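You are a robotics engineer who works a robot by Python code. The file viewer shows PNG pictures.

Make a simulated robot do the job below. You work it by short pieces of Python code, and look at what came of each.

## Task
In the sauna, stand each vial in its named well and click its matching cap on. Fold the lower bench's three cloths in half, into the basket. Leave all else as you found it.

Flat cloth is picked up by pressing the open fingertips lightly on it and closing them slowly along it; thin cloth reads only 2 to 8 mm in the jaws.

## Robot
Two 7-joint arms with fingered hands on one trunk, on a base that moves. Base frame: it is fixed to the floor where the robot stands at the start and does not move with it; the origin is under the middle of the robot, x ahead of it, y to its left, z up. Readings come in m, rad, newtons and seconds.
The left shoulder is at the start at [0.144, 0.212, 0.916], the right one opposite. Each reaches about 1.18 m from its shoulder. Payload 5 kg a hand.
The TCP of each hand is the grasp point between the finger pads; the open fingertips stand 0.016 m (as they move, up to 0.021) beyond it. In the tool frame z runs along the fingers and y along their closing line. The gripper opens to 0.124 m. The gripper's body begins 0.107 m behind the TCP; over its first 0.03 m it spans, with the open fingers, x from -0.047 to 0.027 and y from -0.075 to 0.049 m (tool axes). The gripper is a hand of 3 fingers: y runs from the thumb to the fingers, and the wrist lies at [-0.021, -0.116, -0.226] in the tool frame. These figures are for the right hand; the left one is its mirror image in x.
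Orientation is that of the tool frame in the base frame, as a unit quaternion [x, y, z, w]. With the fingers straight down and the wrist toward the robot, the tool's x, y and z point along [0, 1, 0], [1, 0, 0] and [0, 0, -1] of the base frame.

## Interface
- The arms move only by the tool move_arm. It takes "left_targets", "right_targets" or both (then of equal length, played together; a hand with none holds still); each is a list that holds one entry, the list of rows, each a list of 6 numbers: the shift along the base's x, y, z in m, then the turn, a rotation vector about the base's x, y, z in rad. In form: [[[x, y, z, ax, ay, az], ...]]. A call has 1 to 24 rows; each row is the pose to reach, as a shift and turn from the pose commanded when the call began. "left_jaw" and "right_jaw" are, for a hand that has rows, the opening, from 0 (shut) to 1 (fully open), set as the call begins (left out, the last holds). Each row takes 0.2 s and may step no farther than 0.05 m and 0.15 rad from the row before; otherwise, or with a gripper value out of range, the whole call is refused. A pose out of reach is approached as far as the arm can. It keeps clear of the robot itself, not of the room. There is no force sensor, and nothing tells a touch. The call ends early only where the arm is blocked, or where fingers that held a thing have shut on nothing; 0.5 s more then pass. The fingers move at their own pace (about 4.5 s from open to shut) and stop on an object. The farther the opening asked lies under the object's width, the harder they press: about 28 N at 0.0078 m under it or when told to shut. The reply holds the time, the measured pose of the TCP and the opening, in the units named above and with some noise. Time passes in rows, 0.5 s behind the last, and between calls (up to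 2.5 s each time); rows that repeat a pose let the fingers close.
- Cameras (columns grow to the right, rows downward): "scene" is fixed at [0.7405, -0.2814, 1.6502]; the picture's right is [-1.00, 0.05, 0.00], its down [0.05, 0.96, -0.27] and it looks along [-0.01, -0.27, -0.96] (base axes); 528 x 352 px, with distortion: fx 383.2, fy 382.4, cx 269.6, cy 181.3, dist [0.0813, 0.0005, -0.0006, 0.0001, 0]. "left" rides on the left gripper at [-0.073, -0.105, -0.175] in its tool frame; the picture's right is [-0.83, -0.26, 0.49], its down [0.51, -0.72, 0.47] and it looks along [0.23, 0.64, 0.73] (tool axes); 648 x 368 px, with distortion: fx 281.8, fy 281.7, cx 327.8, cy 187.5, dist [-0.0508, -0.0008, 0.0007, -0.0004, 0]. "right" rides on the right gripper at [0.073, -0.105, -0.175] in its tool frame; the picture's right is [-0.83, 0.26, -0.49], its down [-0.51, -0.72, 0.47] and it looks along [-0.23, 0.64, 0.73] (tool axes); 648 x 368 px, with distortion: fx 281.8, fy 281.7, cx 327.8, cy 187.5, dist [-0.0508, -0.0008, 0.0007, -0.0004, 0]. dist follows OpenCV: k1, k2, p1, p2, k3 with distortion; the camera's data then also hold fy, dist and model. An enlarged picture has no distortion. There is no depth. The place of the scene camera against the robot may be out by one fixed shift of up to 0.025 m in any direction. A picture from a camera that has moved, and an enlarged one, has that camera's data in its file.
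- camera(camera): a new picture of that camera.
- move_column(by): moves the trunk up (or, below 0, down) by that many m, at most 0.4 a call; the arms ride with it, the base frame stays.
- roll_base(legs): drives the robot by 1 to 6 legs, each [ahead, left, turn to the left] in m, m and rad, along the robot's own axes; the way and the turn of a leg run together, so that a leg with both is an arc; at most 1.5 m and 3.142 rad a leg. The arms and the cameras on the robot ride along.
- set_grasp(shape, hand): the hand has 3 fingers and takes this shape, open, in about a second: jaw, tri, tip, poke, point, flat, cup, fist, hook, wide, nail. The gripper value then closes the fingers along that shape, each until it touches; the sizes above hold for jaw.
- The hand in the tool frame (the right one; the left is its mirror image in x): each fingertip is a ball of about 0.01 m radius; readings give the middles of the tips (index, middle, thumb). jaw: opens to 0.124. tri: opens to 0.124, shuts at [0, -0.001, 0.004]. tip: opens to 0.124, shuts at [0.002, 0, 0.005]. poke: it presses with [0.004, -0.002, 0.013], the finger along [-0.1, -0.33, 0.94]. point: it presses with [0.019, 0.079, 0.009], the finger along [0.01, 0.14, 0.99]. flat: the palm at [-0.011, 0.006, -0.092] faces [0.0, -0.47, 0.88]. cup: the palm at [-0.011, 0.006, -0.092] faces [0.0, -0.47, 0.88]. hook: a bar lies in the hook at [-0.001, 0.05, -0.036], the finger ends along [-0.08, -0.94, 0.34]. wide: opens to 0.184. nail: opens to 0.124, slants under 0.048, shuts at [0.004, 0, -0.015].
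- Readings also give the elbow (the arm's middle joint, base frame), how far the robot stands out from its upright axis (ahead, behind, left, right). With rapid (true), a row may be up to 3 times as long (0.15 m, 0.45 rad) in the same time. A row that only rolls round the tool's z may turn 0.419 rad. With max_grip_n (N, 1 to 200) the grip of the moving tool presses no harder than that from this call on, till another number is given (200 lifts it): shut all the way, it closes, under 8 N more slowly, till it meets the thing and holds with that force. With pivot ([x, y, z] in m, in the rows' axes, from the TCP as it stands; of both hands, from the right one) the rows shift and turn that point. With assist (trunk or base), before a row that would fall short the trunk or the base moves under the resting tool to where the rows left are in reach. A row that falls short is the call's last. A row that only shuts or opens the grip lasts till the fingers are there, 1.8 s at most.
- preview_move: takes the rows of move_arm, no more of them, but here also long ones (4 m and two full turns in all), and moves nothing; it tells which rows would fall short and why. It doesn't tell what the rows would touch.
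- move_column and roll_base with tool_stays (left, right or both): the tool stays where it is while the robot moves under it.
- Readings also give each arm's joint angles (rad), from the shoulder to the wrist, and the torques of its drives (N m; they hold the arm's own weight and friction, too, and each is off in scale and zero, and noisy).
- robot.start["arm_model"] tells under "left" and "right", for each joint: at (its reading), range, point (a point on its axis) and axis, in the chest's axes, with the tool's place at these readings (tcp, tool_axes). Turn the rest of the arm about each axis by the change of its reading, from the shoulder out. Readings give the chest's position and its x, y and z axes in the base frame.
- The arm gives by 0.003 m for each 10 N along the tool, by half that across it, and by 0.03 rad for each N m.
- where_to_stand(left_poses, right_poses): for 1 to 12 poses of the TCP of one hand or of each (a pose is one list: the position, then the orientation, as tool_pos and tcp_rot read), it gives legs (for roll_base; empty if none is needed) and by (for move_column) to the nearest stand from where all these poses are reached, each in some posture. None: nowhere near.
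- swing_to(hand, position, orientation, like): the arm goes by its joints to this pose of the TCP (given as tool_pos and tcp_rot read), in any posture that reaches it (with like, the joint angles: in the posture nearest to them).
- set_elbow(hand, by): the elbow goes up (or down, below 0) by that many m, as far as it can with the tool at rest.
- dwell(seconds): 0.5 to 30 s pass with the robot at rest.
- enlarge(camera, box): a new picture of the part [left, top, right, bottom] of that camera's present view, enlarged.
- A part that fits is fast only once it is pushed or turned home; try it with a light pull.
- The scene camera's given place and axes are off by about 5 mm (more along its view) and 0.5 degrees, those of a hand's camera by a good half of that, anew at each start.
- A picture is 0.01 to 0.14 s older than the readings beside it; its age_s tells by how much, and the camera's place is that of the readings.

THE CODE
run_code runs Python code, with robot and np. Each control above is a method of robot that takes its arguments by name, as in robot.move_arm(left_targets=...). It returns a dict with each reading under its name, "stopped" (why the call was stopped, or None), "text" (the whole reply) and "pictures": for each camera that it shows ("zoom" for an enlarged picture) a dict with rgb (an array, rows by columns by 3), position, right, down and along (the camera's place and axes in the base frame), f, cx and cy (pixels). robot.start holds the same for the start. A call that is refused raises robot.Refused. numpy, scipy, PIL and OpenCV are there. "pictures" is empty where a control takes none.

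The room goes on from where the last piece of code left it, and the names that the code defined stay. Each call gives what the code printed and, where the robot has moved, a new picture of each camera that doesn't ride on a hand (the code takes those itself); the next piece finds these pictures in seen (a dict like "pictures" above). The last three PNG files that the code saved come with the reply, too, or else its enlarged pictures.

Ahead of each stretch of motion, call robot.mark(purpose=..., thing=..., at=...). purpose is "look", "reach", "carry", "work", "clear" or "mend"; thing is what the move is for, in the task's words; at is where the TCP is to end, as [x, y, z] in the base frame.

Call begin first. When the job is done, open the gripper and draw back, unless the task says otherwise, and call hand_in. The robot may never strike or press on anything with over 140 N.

Request:
begin()

```text
The code runs in /workdir/runs/start0.
t: 0.0
left_tool_pos: [0.8168, -0.1025, 0.724]
left_tcp_rot: [0.705, 0.71, 0.002, 0.002]
left_width: 0.1239
left_shape: jaw
left_fingertips: [[-0.0089, 0.0711, 0.0042], [0.0161, 0.0711, 0.0051], [-0.0002, -0.0715, 0.0021]]
left_joint angles: [2.147, 0.33, -1.265, 1.799, 0.784, -1.703, 1.292]
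left_joint torques: [43.15, -1.15, 4.52, 0.09, -1.85, 0.57, -0.33]
left_elbow: [0.6012, 0.3339, 0.8341]
right_tool_pos: [0.4232, -0.6554, 0.7141]
right_tcp_rot: [0.709, 0.705, 0.001, -0.003]
right_width: 0.1236
right_shape: jaw
right_fingertips: [[0.0091, 0.0704, 0.0038], [-0.016, 0.0723, 0.004], [0.0001, -0.0721, 0.002]]
right_joint angles: [-0.206, 0.869, 1.401, 2.169, 1.482, -1.377, -0.089]
right_joint torques: [-5.23, 21.29, 15.27, 2.91, 0.13, 1.28, 0.27]
right_elbow: [-0.087, -0.6, 0.7551]
trunk travel left (down, up): [-0.116, 0.447]
robot x, y, heading: [-0.0038, -0.0027, 0.002]
stands out: [0.91, 0.3, 0.41, 0.74]
chest position: [0.1299, 0.0001, 0.9302]
chest axes: [[0.7124, 0.0, -0.7018], [-0.0001, 1.0, 0.0], [0.7018, 0.0001, 0.7124]]
at 0 s; pictures: scene
```

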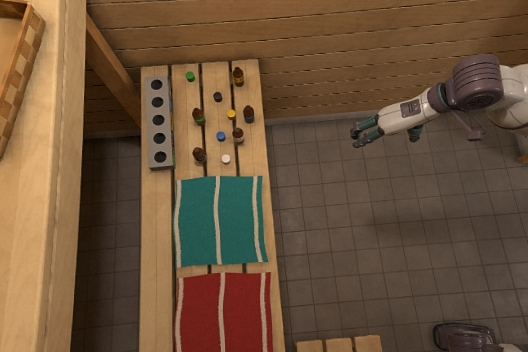

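```python
from PIL import Image
import json
s=robot.start
print(s.keys())
print(s['text'])
for k,v in s['pictures'].items(): print(k,{a:b for a,b in v.items() if a!='rgb'})
print(s['arm_model'])
def save(p,name,scale=1):
    im=Image.fromarray(np.asarray(p['rgb']).astype(np.uint8))
    if scale!=1: im=im.resize((int(im.width*scale),int(im.height*scale)),Image.LANCZOS)
    im.save(name)
r=robot.camera(camera='left'); L0=r['pictures']['left']; save(L0,'l.png',2)
r=robot.camera(camera='right'); R0=r['pictures']['right']; save(R0,'r.png',2)
r=robot.enlarge(camera='scene',box=[130,50,280,180]); Z0=r['pictures']['zoom']; save(Z0,'z.png',2)
print(r['text'])
print({a:b for a,b in Z0.items() if a!='rgb'}, Z0['rgb'].shape)
print({a:b for a,b in L0.items() if a!='rgb'})
```

```text
dict_keys(['stopped', 'text', 't', 'left_tool_pos', 'left_tcp_rot', 'left_width', 'left_shape', 'left_fingertips', 'left_joint angles', 'left_joint torques', 'left_elbow', 'right_tool_pos', 'right_tcp_rot', 'right_width', 'right_shape', 'right_fingertips', 'right_joint angles', 'right_joint torques', 'right_elbow', 'trunk travel left (down, up)', 'robot x, y, heading', 'stands out', 'chest position', 'chest axes', 'pictures', 'arm_model'])
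t: 0.0
left_tool_pos: [0.8168, -0.1025, 0.724]
left_tcp_rot: [0.705, 0.71, 0.002, 0.002]
left_width: 0.1239
left_shape: jaw
left_fingertips: [[-0.0089, 0.0711, 0.0042], [0.0161, 0.0711, 0.0051], [-0.0002, -0.0715, 0.0021]]
left_joint angles: [2.147, 0.33, -1.265, 1.799, 0.784, -1.703, 1.292]
left_joint torques: [43.15, -1.15, 4.52, 0.09, -1.85, 0.57, -0.33]
left_elbow: [0.6012, 0.3339, 0.8341]
right_tool_pos: [0.4232, -0.6554, 0.7141]
right_tcp_rot: [0.709, 0.705, 0.001, -0.003]
right_width: 0.1236
right_shape: jaw
right_fingertips: [[0.0091, 0.0704, 0.0038], [-0.016, 0.0723, 0.004], [0.0001, -0.0721, 0.002]]
right_joint angles: [-0.206, 0.869, 1.401, 2.169, 1.482, -1.377, -0.089]
right_joint torques: [-5.23, 21.29, 15.27, 2.91, 0.13, 1.28, 0.27]
right_elbow: [-0.087, -0.6, 0.7551]
trunk travel left (down, up): [-0.116, 0.447]
robot x, y, heading: [-0.0038, -0.0027, 0.002]
stands out: [0.91, 0.3, 0.41, 0.74]
chest position: [0.1299, 0.0001, 0.9302]
chest axes: [[0.7124, 0.0, -0.7018], [-0.0001, 1.0, 0.0], [0.7018, 0.0001, 0.7124]]
scene {'position': array([ 0.7405, -0.2814,  1.6502]), 'right': array([-0.9988,  0.0492,  0.    ]), 'down': array([ 0.0473,  0.9608, -0.2731]), 'along': array([-0.0134, -0.2727, -0.962 ]), 'f': 383.2, 'cx': 269.6, 'cy': 181.3, 'fy': 382.4, 'dist': array([ 0.0813,  0.0005, -0.0006,  0.0001,  0.    ]), 'model': 'radial', 'age_s': 0.057}
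right {'position': array([ 0.3192, -0.5819,  0.8901]), 'right': array([ 0.2585, -0.8348,  0.4861]), 'down': array([-0.7259, -0.4999, -0.4724]), 'along': array([ 0.6374, -0.2308, -0.7352]), 'f': 281.8, 'cx': 327.8, 'cy': 187.5, 'fy': 281.7, 'dist': array([-0.0508, -0.0008,  0.0007, -0.0004,  0.    ]), 'model': 'radial', 'age_s': 0.023}
left {'position': array([ 0.7116, -0.1769,  0.8994]), 'right': array([-0.2532, -0.8317, -0.494 ]), 'down': array([-0.7216,  0.5026, -0.4762]), 'along': array([ 0.6443,  0.2358, -0.7274]), 'f': 281.8, 'cx': 327.8, 'cy': 187.5, 'fy': 281.7, 'dist': array([-0.0508, -0.0008,  0.0007, -0.0004,  0.    ]), 'model': 'radial', 'age_s': 0.048}
{'left': {'at': [2.14728, 0.33022, -1.26449, 1.79909, 0.78365, -1.70257, 1.29224], 'range': [[-1.15192, 2.96706], [-0.40143, 2.56563], [-2.56563, 2.56563], [0.03491, 2.51327], [-2.86234, 2.86234], [-2.00713, 2.00713], [-3.00197, 3.00197]], 'point': [[0.02, 0.1279, 0.0], [0.02, 0.2117, 0.0], [0.1338, 0.2582, 0.074], [0.4028, 0.3344, 0.2618], [0.419, 0.2039, 0.3248], [0.3928, -0.082, 0.4129], [0.4473, -0.0818, 0.4051]], 'axis': [[0.0, -1.0, 0.0], [-0.5451, 0.0, 0.8384], [-0.7931, -0.3242, -0.5156], [0.6017, -0.2852, -0.7461], [0.0872, 0.952, -0.2935], [-0.1343, -0.2807, -0.9503], [-0.99, -0.0039, 0.1411]], 'slides': [False, False, False, False, False, False, False], 'tcp': [0.6341, -0.1026, 0.335], 'tool_axes': [[-0.0047, 1.0, -0.0054], [0.7085, 0.0071, 0.7057], [0.7057, -0.0005, -0.7085]]}, 'right': {'at': [-0.20525, 0.86952, 1.40098, 2.16979, 1.48161, -1.37724, -0.08954], 'range': [[-1.15192, 2.96706], [-0.40143, 2.56563], [-2.56563, 2.56563], [0.03491, 2.51327], [-2.86234, 2.86234], [-2.00713, 2.00713], [-3.00197, 3.00197]], 'point': [[0.02, -0.128, 0.0], [0.02, -0.2117, 0.0], [0.0011, -0.3214, -0.0906], [-0.0314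, -0.6001, -0.2769], [0.0188, -0.649, -0.1491], [0.1202, -0.6773, 0.1322], [0.1745, -0.6772, 0.1239]], 'axis': [[0.0, -1.0, 0.0], [-0.979, 0.0, 0.2038], [-0.1315, -0.7641, -0.6316], [-0.9386, -0.109, 0.3273], [0.3375, -0.0944, 0.9366], [-0.0127, -0.9953, -0.0958], [0.9886, 0.0019, -0.1507]], 'slides': [False, False, False, False, False, False, False], 'tcp': [0.3606, -0.6552, 0.0519], 'tool_axes': [[-0.0008, 1.0, 0.0075], [0.7153, -0.0046, 0.6988], [0.6988, 0.0059, -0.7153]]}}
2.74 times; it has an f, cx and cy of its own
{'position': array([ 0.7405, -0.2814,  1.6502]), 'right': array([-0.9988,  0.0492,  0.    ]), 'down': array([ 0.0473,  0.9608, -0.2731]), 'along': array([-0.0134, -0.2727, -0.962 ]), 'f': 1051.5, 'cx': 439.2, 'cy': 357.4, 'age_s': 0.057} (354, 528, 3)
{'position': array([ 0.7116, -0.1769,  0.8994]), 'right': array([-0.2532, -0.8317, -0.494 ]), 'down': array([-0.7216,  0.5026, -0.4762]), 'along': array([ 0.6443,  0.2358, -0.7274]), 'f': 281.8, 'cx': 327.8, 'cy': 187.5, 'fy': 281.7, 'dist': array([-0.0508, -0.0008,  0.0007, -0.0004,  0.    ]), 'model': 'radial', 'age_s': 0.048}
at 0 s; pictures: l.png, r.png, z.png
```

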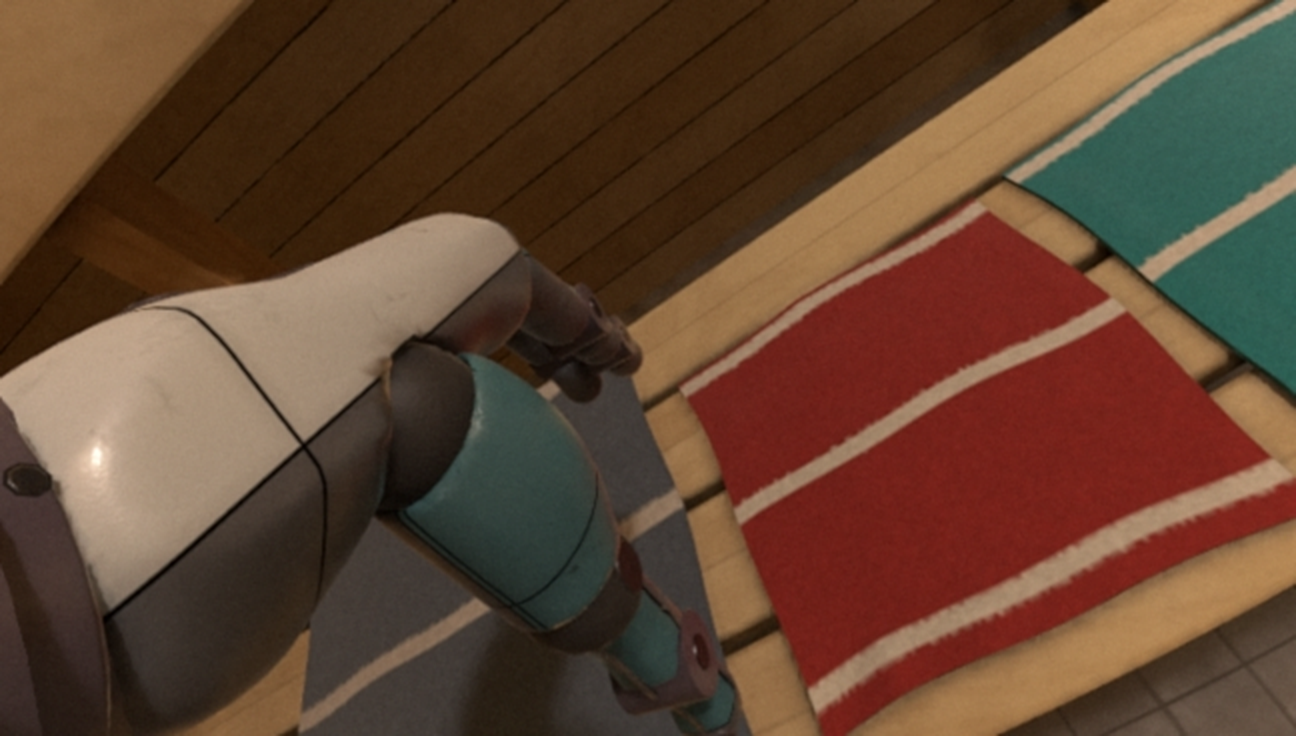

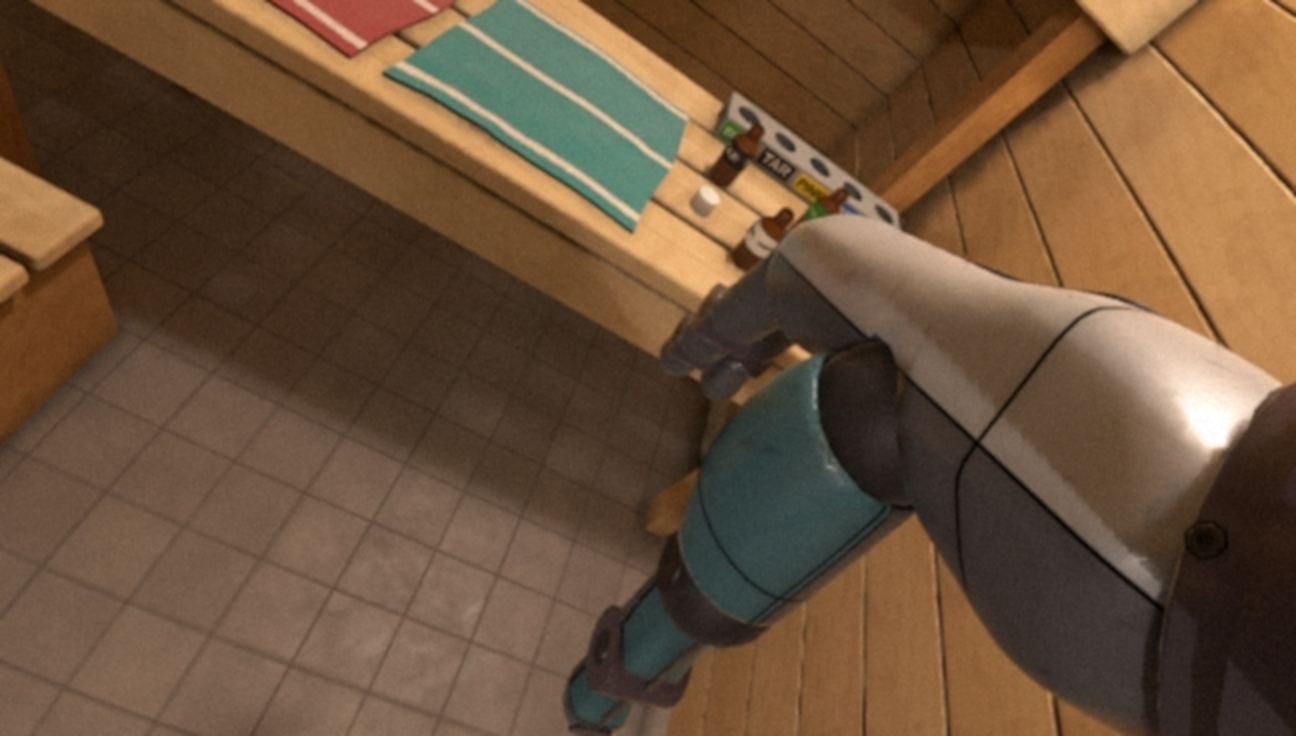

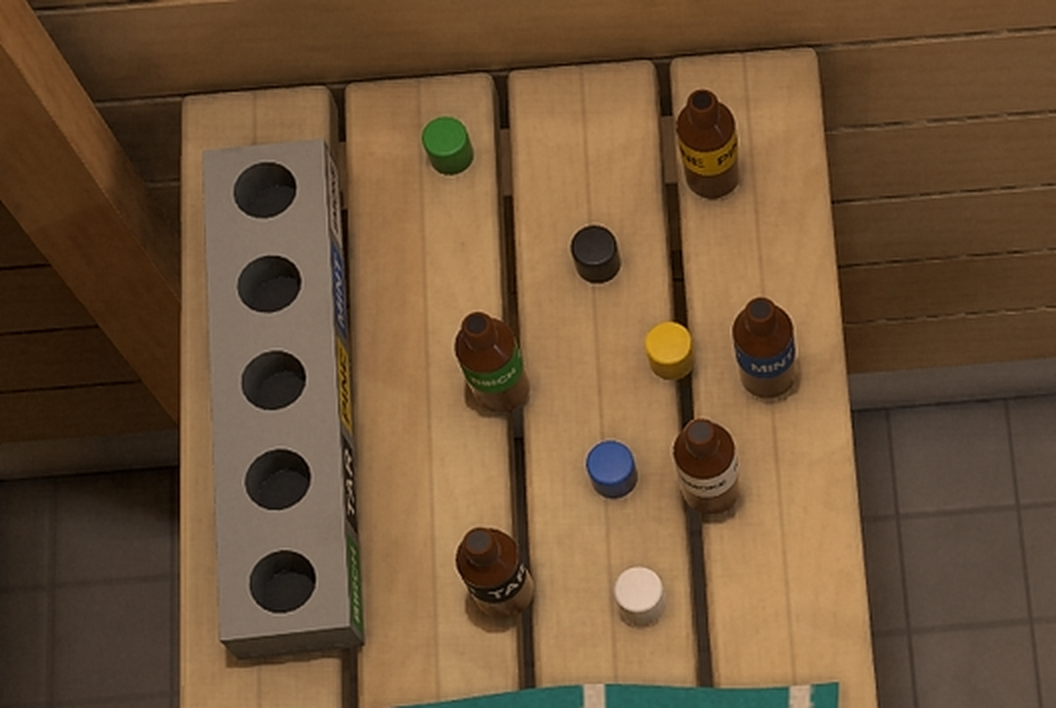

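```python
S0=robot.camera(camera='scene')['pictures']['scene']; save(S0,'s.png',3)
Z1=robot.enlarge(camera='right',box=[330,30,470,150])['pictures']['zoom']; save(Z1,'z1.png',2)
Z2=robot.enlarge(camera='scene',box=[0,0,200,180])['pictures']['zoom']; save(Z2,'z2.png',2)
```

```text
at 0 s; pictures: s.png, z1.png, z2.png
```

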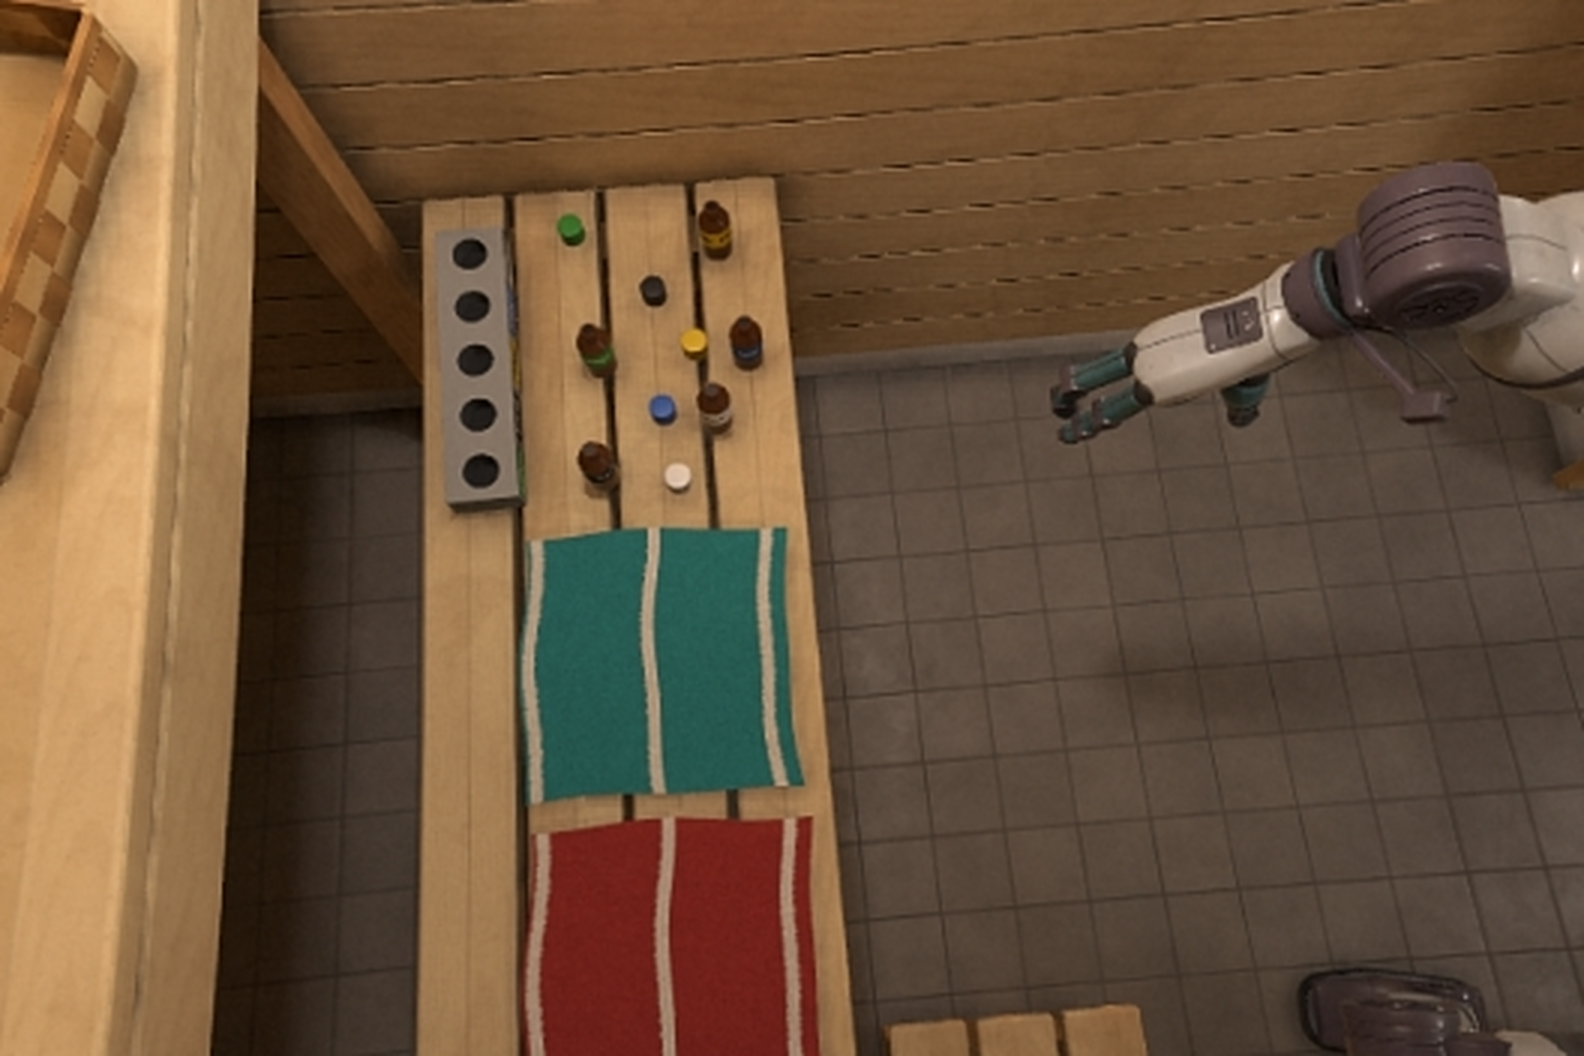

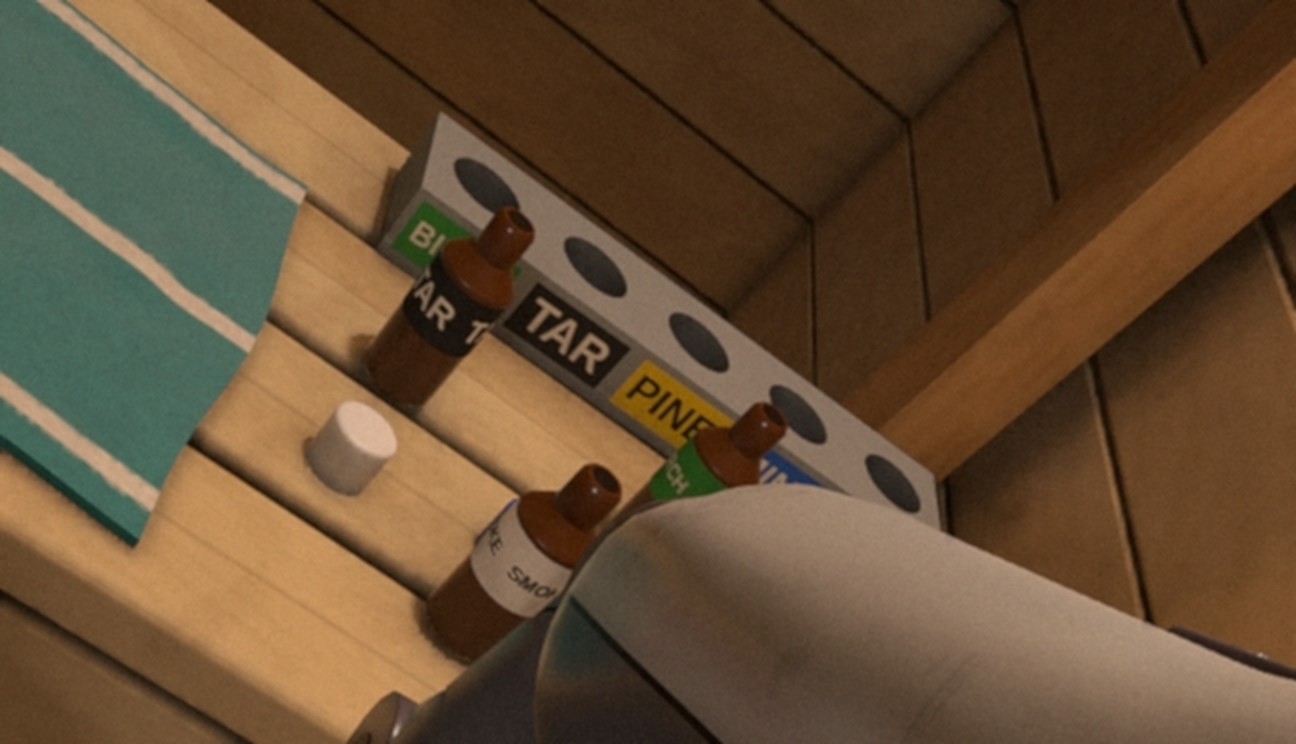

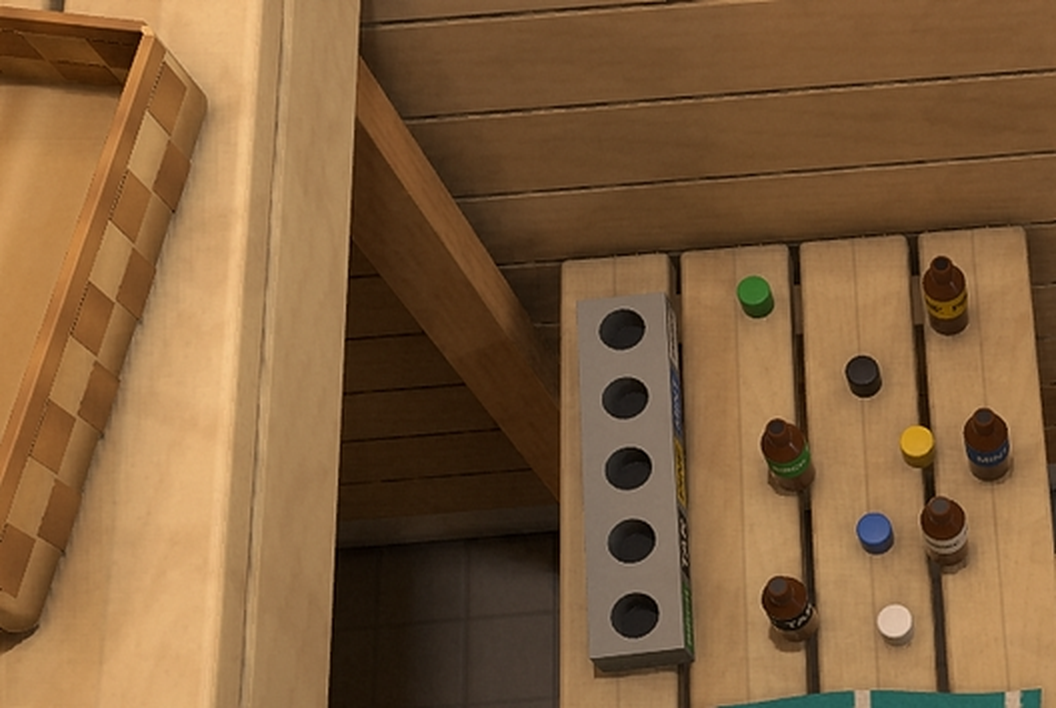

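```python
import cv2
from scipy.spatial.transform import Rotation as Rot
from scipy.optimize import least_squares
np.set_printoptions(precision=4,suppress=True,linewidth=160)
def Kd(p):
    K=np.array([[p['f'],0,p['cx']],[0,p.get('fy',p['f']),p['cy']],[0,0,1.]])
    d=np.array(p.get('dist',np.zeros(5)),float)
    return K,d
def Rm(p):
    M=np.array([p['right'],p['down'],p['along']],float).T
    u,_,v=np.linalg.svd(M); return u@v
def ray(p,uv,sc=1):
    uv=(np.array(uv,float)+0.5)/sc-0.5
    K,d=Kd(p)
    xy=cv2.undistortPoints(uv.reshape(1,1,2),K,d).ravel()
    v=Rm(p)@np.array([xy[0],xy[1],1.]); return np.array(p['position'],float),v/np.linalg.norm(v)
def onz(p,uv,z,sc=1):
    o,v=ray(p,uv,sc); return o+v*(z-o[2])/v[2]
def proj(p,X,sc=1):
    X=np.atleast_2d(np.array(X,float)); K,d=Kd(p)
    Xc=(X-p['position'])@Rm(p)
    uv,_=cv2.projectPoints(Xc,np.zeros(3),np.zeros(3),K,d)
    return (uv.reshape(-1,2)+0.5)*sc-0.5
def tri(*rays):
    A=np.zeros((3,3));b=np.zeros(3)
    for o,v in rays:
        M=np.eye(3)-np.outer(v,v);A+=M;b+=M@o
    X=np.linalg.solve(A,b)
    return X,[round(float(np.linalg.norm(np.cross(X-o,v))),4) for o,v in rays]
print('white cap top',tri(ray(Z0,(638,590),2),ray(Z1,(365,430),2)))
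print('tar top',tri(ray(Z0,(481,542),2),ray(Z1,(515,222),2)))
print('smoke top',tri(ray(Z0,(699,433),2),ray(Z1,(603,481),2)))
print('birch top',tri(ray(Z0,(477,324),2),ray(Z1,(768,419),2)))
for a,b in [((282,581),(485,184)),((277,479),(595,266)),((273,380),(698,342)),((269,283),(798,414)),((265,190),(893,483))]:
    print('well',tri(ray(Z0,a,2),ray(Z1,b,2)))
print('teal corner',tri(ray(Z0,(838,683),2),ray(Z1,(135,546),2)))
print('teal corner far',tri(ray(S0,(528,541),3),ray(Z1,(306,190),2)))
print('teal corner L far',tri(ray(S0,(528,803),3),ray(L0,(1005,177),2)))
print('red corner L far',tri(ray(S0,(531,834),3),ray(L0,(977,199),2)))
print('teal corner L near',tri(ray(S0,(803,785),3),ray(R0,(385,73),2)))
print('red corner L near',tri(ray(S0,(812,817),3),ray(R0,(352,56),2)))
print('rack corner',tri(ray(Z0,(220,641),2),ray(Z1,(441,113),2)))
print('rack corner',tri(ray(Z0,(351,629),2),ray(Z1,(423,188),2)))
print('rack bottom corner',tri(ray(Z0,(364,645),2),ray(Z1,(376,247),2)))
```

```text
white cap top (array([ 0.853 , -0.6684,  0.5689]), [0.0031, 0.0031])
tar top (array([ 0.9276, -0.6776,  0.6271]), [0.0026, 0.0026])
smoke top (array([ 0.8129, -0.7332,  0.6275]), [0.0029, 0.0029])
birch top (array([ 0.9302, -0.8014,  0.6251]), [0.0013, 0.0013])
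well (array([ 1.0425, -0.6767,  0.5829]), [0.0019, 0.0019])
well (array([ 1.0472, -0.7367,  0.5815]), [0.0021, 0.0021])
well (array([ 1.0512, -0.7957,  0.5809]), [0.0017, 0.0017])
well (array([ 1.0551, -0.8549,  0.5809]), [0.0014, 0.0014])
well (array([ 1.0591, -0.9136,  0.5806]), [0.0013, 0.0013])
teal corner (array([ 0.7471, -0.6156,  0.5523]), [0.0035, 0.0035])
teal corner far (array([ 1.0037, -0.613 ,  0.553 ]), [0.0028, 0.0028])
teal corner L far (array([ 0.993 , -0.3561,  0.5716]), [0.0008, 0.0008])
red corner L far (array([ 0.9881, -0.33  ,  0.5738]), [0.0025, 0.0025])
teal corner L near (array([ 0.745 , -0.3629,  0.5544]), [0.004, 0.004])
red corner L near (array([ 0.7388, -0.3346,  0.5552]), [0.0052, 0.0052])
rack corner (array([ 1.0754, -0.6464,  0.5811]), [0.0032, 0.0032])
rack corner (array([ 1.0056, -0.6505,  0.5815]), [0.0041, 0.0041])
rack bottom corner (array([ 1.0059, -0.6502,  0.5501]), [0.0028, 0.0028])
at 0 s; pictures: none, as the robot has not moved
```

```python
from PIL import ImageDraw
def tipsw(r,h):
    R=Rot.from_quat(r[h+'_tcp_rot']); return np.array(r[h+'_tool_pos'])+R.apply(np.array(r[h+'_fingertips']))
def overlay(p,pts,name,sc=2,rad=None,col='red'):
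    im=Image.fromarray(np.asarray(p['rgb']).astype(np.uint8)); im=im.resize((im.width*sc,im.height*sc),Image.LANCZOS)
    d=ImageDraw.Draw(im)
    for X in pts:
        u,v=proj(p,X,sc)[0]
        d.line([u-6,v,u+6,v],fill=col); d.line([u,v-6,u,v+6],fill=col)
        if rad:
            rr=rad*p['f']*sc/np.dot(np.array(X)-p['position'],p['along']); d.ellipse([u-rr,v-rr,u+rr,v+rr],outline=col)
    im.save(name)
Z3=robot.enlarge(camera='scene',box=[340,90,460,170])['pictures']['zoom']
overlay(Z3,tipsw(s,'right'),'a.png',2,0.01)
overlay(R0,tipsw(s,'right'),'b.png',2,0.01)
overlay(L0,tipsw(s,'left'),'c.png',2,0.01)
```

```text
at 0 s; pictures: a.png, b.png, c.png
```

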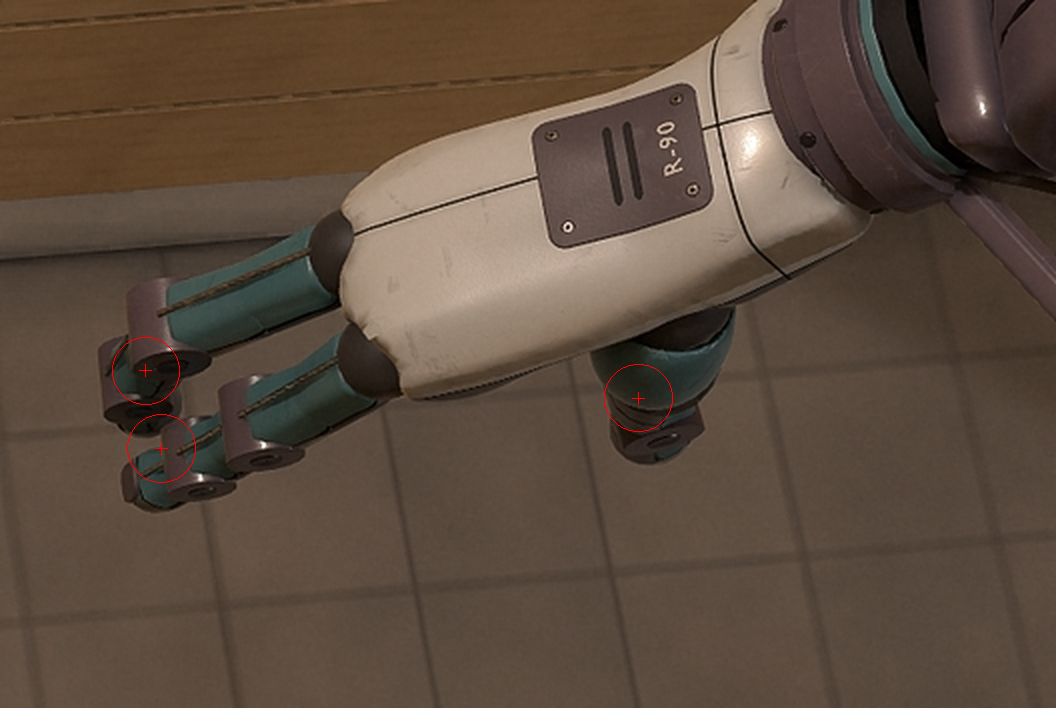

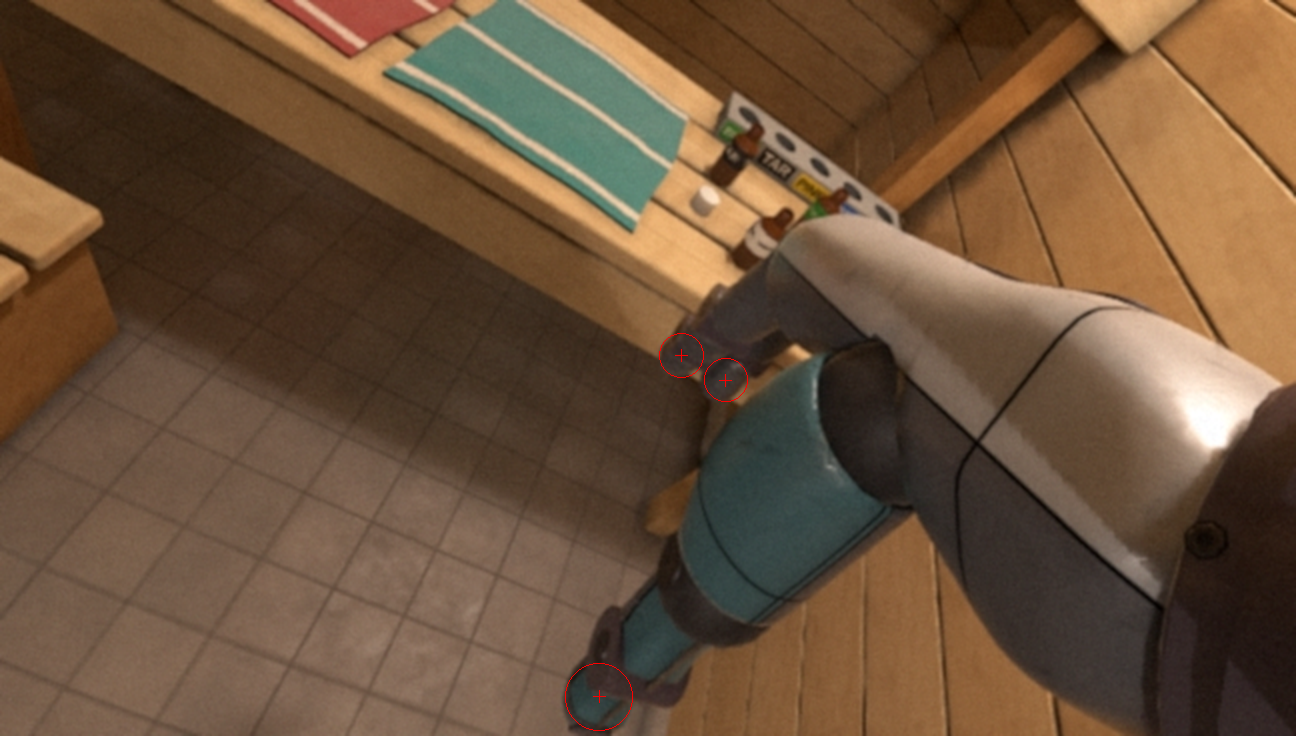

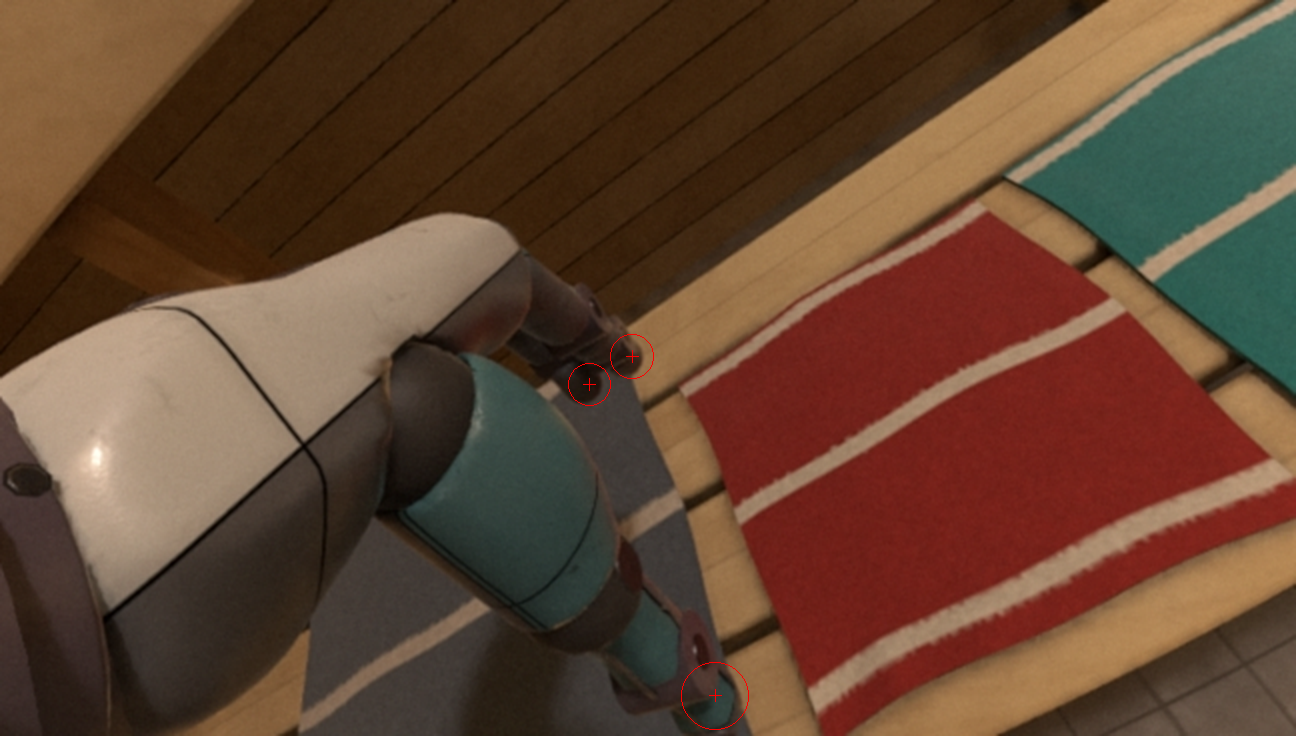

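```python
Z4=robot.enlarge(camera='right',box=[0,0,260,230])['pictures']['zoom']; save(Z4,'a.png',2)
Z5=robot.enlarge(camera='right',box=[400,0,648,160])['pictures']['zoom']; save(Z5,'b.png',2)
Z6=robot.enlarge(camera='scene',box=[270,200,528,352])['pictures']['zoom']; save(Z6,'c.png',2)
for uv in [(181,97),(815,48),(876,700)]: print('bench',onz(Z0,uv,0.552,2))
for uv in [(800,378),(1050,362),(260,418),(420,410)]: print('floor/wall',onz(S0,uv,0,3))
for uv in [(423,200),(417,1050),(775,178),(856,1050)]: print('bench edges',onz(S0,uv,0.552,3))
print('stool',tri(ray(S0,(1138,1006),3),ray(R0,(103,217),2)))
print('stool',tri(ray(S0,(888,1026),3),ray(R0,(103,217),2)))
```

```text
bench [ 1.1193 -0.9933  0.552 ]
bench [ 0.7429 -1.0079  0.552 ]
bench [ 0.7263 -0.6015  0.552 ]
floor/wall [ 0.7194 -1.0197  0.    ]
floor/wall [ 0.3303 -1.0264 -0.    ]
floor/wall [ 1.5374 -0.9894  0.    ]
floor/wall [ 1.3016 -0.9928  0.    ]
bench edges [ 1.1184 -0.9956  0.552 ]
bench edges [ 1.0868 -0.1549  0.552 ]
bench edges [ 0.7425 -1.0075  0.552 ]
bench edges [ 0.7076 -0.1329  0.552 ]
stool (array([ 0.4953, -0.2157,  0.4875]), [0.0817, 0.0817])
stool (array([ 0.6623, -0.1151,  0.2426]), [0.002, 0.002])
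at 0 s; pictures: a.png, b.png, c.png
```

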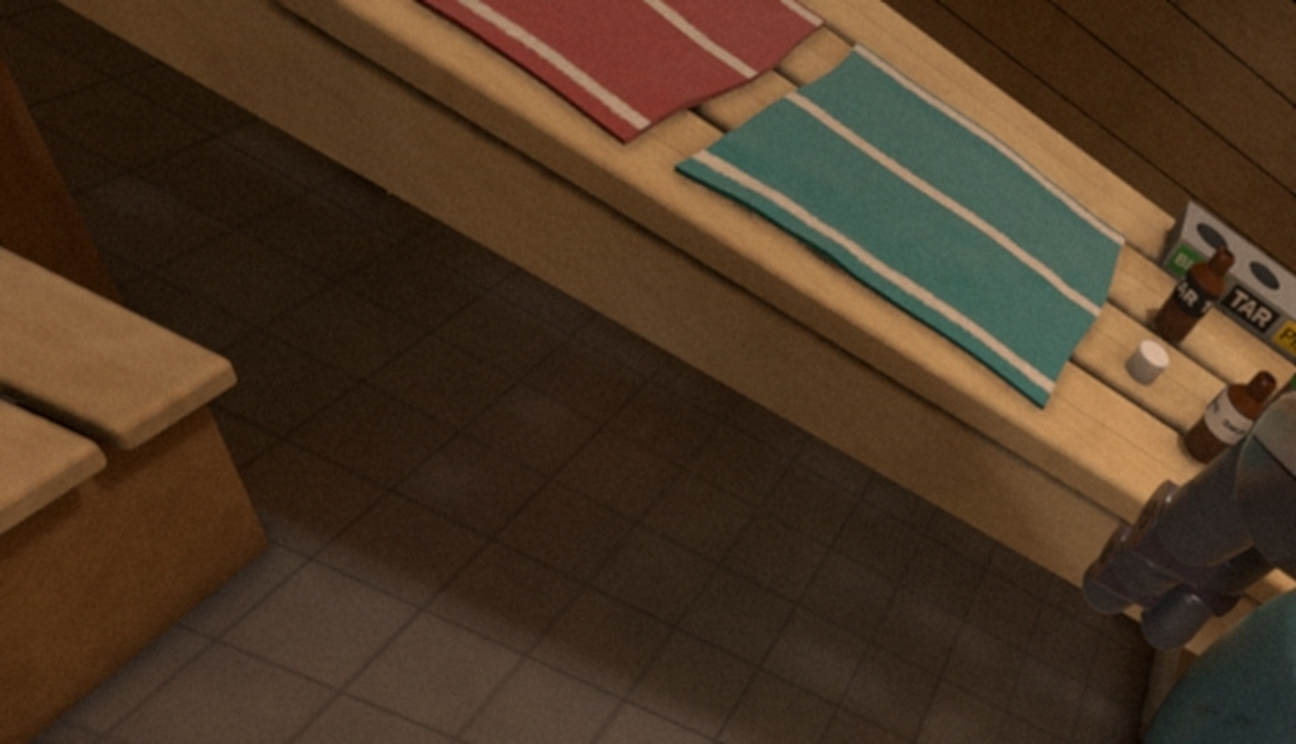

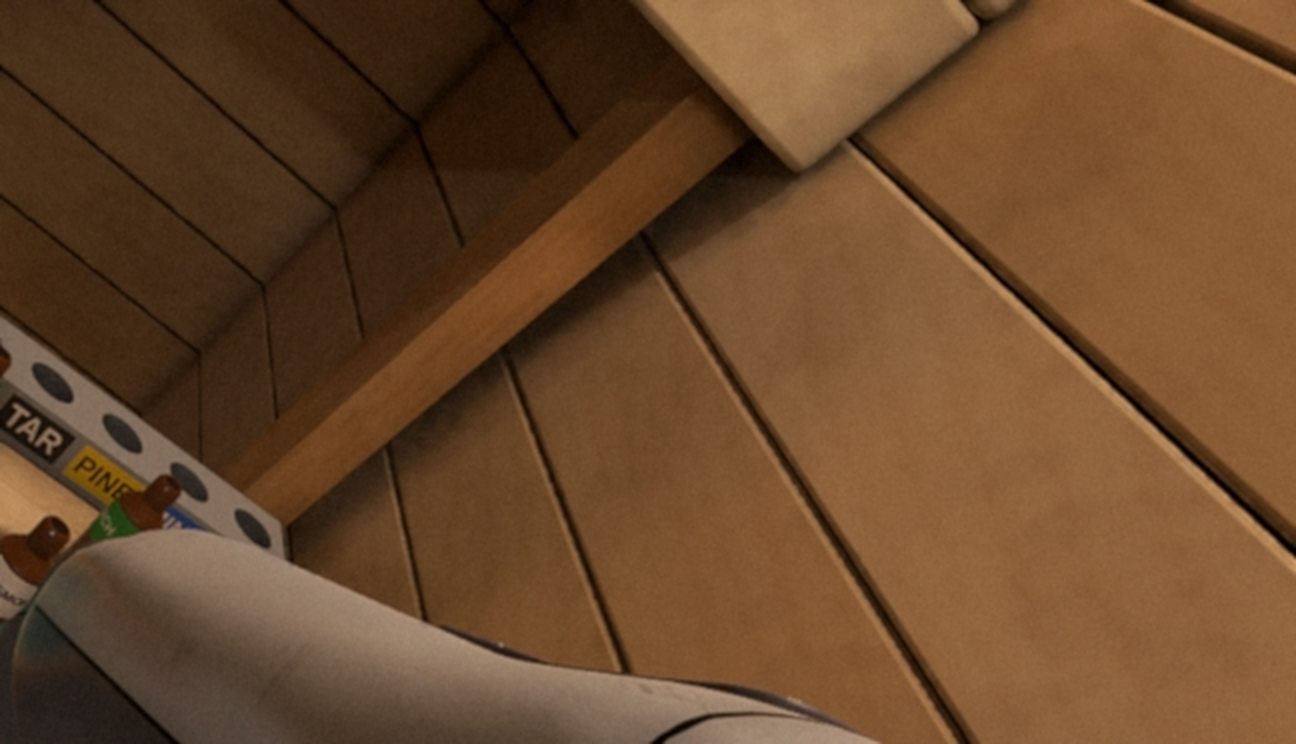

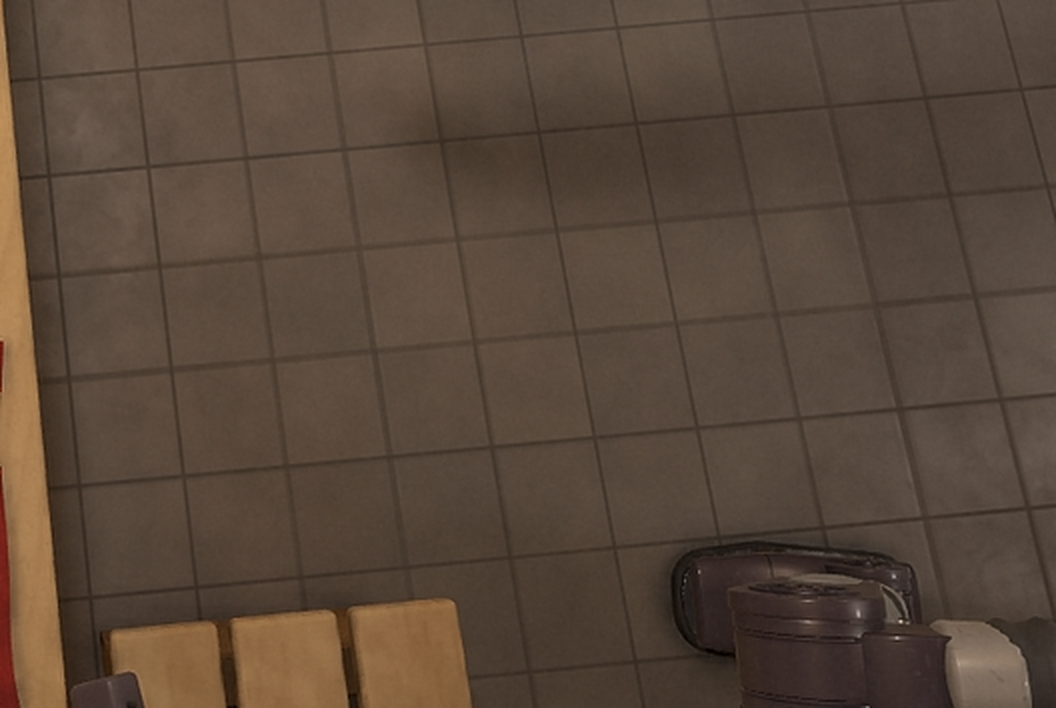

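```python
print('stool',onz(Z6,(455,600),0.245,2),onz(Z6,(110,632),0.245,2))
print('foot',onz(Z6,(672,600),0.02,2),onz(Z6,(915,570),0.02,2),onz(Z6,(760,543),0.02,2), onz(Z6,(710,655),0.02,2))
# upper bench fascia: corner on wall y=-1.0
def ony(p,uv,y,sc=1):
    o,v=ray(p,uv,sc); return o+v*(y-o[1])/v[1]
def onx(p,uv,x,sc=1):
    o,v=ray(p,uv,sc); return o+v*(x-o[0])/v[0]
for uv in [(800,170),(978,28)]: print('fascia',ony(Z5,uv,-0.995,2))
for z in (0.84,0.86,0.88,0.95,0.98,1.0):
    print(z,'fascia bottom',onz(S0,(258,40),z,3),onz(S0,(213,1050),z,3),'top edge',onz(S0,(180,40),z,3),onz(S0,(112,1050),z,3))
for z in (0.98,1.0,1.02):
    print('basket',z,onz(Z2,(207,97),z,2),onz(Z2,(35,632),z,2),onz(Z2,(148,28),z+0.05,2),onz(Z2,(0,8),z+0.05,2))
for uv in [(250,0),(0,283)]: print('left view of fascia', onx(L0,uv,1.12,2))
items={'TAR':((481,542),.627),'SMOKE':((699,433),.627),'BIRCH':((477,324),.627),'MINT':((760,309),.627),'PINE':((703,100),.627),
'cw':((638,588),.572),'cb':((610,462),.572),'cy':((668,343),.572),'ck':((594,246),.572),'cg':((445,137),.572)}
for k,(uv,z) in items.items(): print(k,onz(Z0,uv,z,2))
```

```text
stool [ 0.3786 -0.123   0.245 ] [ 0.659  -0.1127  0.245 ]
foot [ 0.1172 -0.0876  0.02  ] [-0.1159 -0.1026  0.02  ] [ 0.0258 -0.1336  0.02  ] [ 0.0897 -0.0384  0.02  ]
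fascia [ 1.1208 -0.995   0.8827]
fascia [ 1.1201 -0.995   0.9591]
0.84 fascia bottom [ 1.1531 -0.9566  0.84  ] [ 1.1221 -0.1975  0.84  ] top edge [ 1.2133 -0.9573  0.84  ] [ 1.1831 -0.2024  0.84  ]
0.86 fascia bottom [ 1.1429 -0.94    0.86  ] [ 1.1127 -0.1996  0.86  ] top edge [ 1.2016 -0.9406  0.86  ] [ 1.1722 -0.2044  0.86  ]
0.88 fascia bottom [ 1.1327 -0.9233  0.88  ] [ 1.1033 -0.2016  0.88  ] top edge [ 1.19   -0.9239  0.88  ] [ 1.1613 -0.2063  0.88  ]
0.95 fascia bottom [ 1.0971 -0.865   0.95  ] [ 1.0703 -0.2089  0.95  ] top edge [ 1.1491 -0.8655  0.95  ] [ 1.123  -0.2132  0.95  ]
0.98 fascia bottom [ 1.0818 -0.84    0.98  ] [ 1.0562 -0.212   0.98  ] top edge [ 1.1316 -0.8405  0.98  ] [ 1.1066 -0.2161  0.98  ]
1.0 fascia bottom [ 1.0716 -0.8233  1.    ] [ 1.0468 -0.2141  1.    ] top edge [ 1.1199 -0.8238  1.    ] [ 1.0957 -0.218   1.    ]
basket 0.98 [ 1.1567 -0.8207  0.98  ] [ 1.2057 -0.5337  0.98  ] [ 1.158 -0.821  1.03 ] [ 1.2307 -0.8361  1.03  ]
basket 1.0 [ 1.1442 -0.8046  1.    ] [ 1.1918 -0.5261  1.    ] [ 1.1445 -0.8036  1.05  ] [ 1.2149 -0.8182  1.05  ]
basket 1.02 [ 1.1318 -0.7885  1.02  ] [ 1.1779 -0.5186  1.02  ] [ 1.1311 -0.7862  1.07  ] [ 1.1991 -0.8003  1.07  ]
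left view of fascia [ 1.12   -0.0208  0.8952]
left view of fascia [1.12   0.271  0.8945]
TAR [ 0.9275 -0.6748  0.627 ]
SMOKE [ 0.8131 -0.7303  0.627 ]
BIRCH [ 0.9299 -0.799   0.627 ]
MINT [ 0.7787 -0.8004  0.627 ]
PINE [ 0.8058 -0.9286  0.627 ]
cw [ 0.8524 -0.6652  0.572 ]
cb [ 0.8665 -0.7395  0.572 ]
cy [ 0.833  -0.8098  0.572 ]
ck [ 0.8737 -0.8723  0.572 ]
cg [ 0.9589 -0.9465  0.572 ]
at 0 s; pictures: none, as the robot has not moved
```

```python
Z7=robot.enlarge(camera='scene',box=[420,60,528,200])['pictures']['zoom']; save(Z7,'a.png',2)
Z8=robot.enlarge(camera='scene',box=[380,250,528,352])['pictures']['zoom']; save(Z8,'b.png',2)
AM=s['arm_model']
def fk(h,q,chest_p,chest_A):
    m=AM[h]; R=np.eye(3); t=np.zeros(3); pts=[]
    for i in range(7):
        p=np.array(m['point'][i]); a=np.array(m['axis'][i]); a=a/np.linalg.norm(a)
        pts.append(R@p+t)
        Ri=Rot.from_rotvec(a*(q[i]-m['at'][i])).as_matrix()
        t=t+R@(p-Ri@p); R=R@Ri
    tcp=R@np.array(m['tcp'])+t; A=R@np.array(m['tool_axes']).T
    C=np.array(chest_A).T
    return C@tcp+chest_p, C@A, np.array([C@p+chest_p for p in pts])
for h in ('left','right'):
    print(fk(h,s[h+'_joint angles'],np.array(s['chest position']),s['chest axes']))
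def down(yaw=0,pitch=0,roll=0):
    # pitch>0: fingers lean forward (away from the wrist)
    R0_=Rot.from_matrix(np.array([[0,1,0],[1,0,0],[0,0,-1.]]).T)
    return Rot.from_euler('z',yaw)*Rot.from_euler('y',-pitch)*Rot.from_euler('x',roll)*R0_
poses=[list(p)+list(down(y).as_quat()) for p,y in [((1.059,-0.92,0.60),-0.35),((1.043,-0.68,0.6),-0.35),((0.78,-0.81,0.6),-0.35),((0.806,-0.935,0.6),-0.35),((0.959,-0.955,0.565),-0.35),((0.852,-0.67,0.565),-0.35),((1.059,-0.92,0.70),-0.35)]]
r=robot.where_to_stand(right_poses=poses); print(r['text'])
```

```text
(array([ 0.8165, -0.1025,  0.7233]), array([[-0.007 ,  1.    ,  0.0046],
       [ 1.    ,  0.0069,  0.0003],
       [ 0.0003,  0.0046, -1.    ]]), array([[ 0.1441,  0.128 ,  0.9162],
       [ 0.1441,  0.2118,  0.9162],
       [ 0.2771,  0.2583,  0.889 ],
       [ 0.6006,  0.3344,  0.8339],
       [ 0.6563,  0.2039,  0.8673],
       [ 0.6995, -0.082 ,  0.9483],
       [ 0.7328, -0.0818,  0.9045]]))
(array([ 0.423 , -0.6554,  0.7138]), array([[ 0.006 ,  1.    , -0.0047],
       [ 1.    , -0.0059,  0.0071],
       [ 0.0072, -0.0047, -1.    ]]), array([[ 0.1442, -0.1279,  0.9162],
       [ 0.1442, -0.2116,  0.9162],
       [ 0.067 , -0.3213,  0.8649],
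       [-0.087 , -0.5999,  0.755 ],
       [ 0.0384, -0.6489,  0.8107],
       [ 0.3081, -0.6776,  0.9397],
       [ 0.341 , -0.6775,  0.8957]]))
legs: [[0.15, -0.3, 0.0]]
by: -0.1
at 0 s; pictures: scene, a.png, b.png
```

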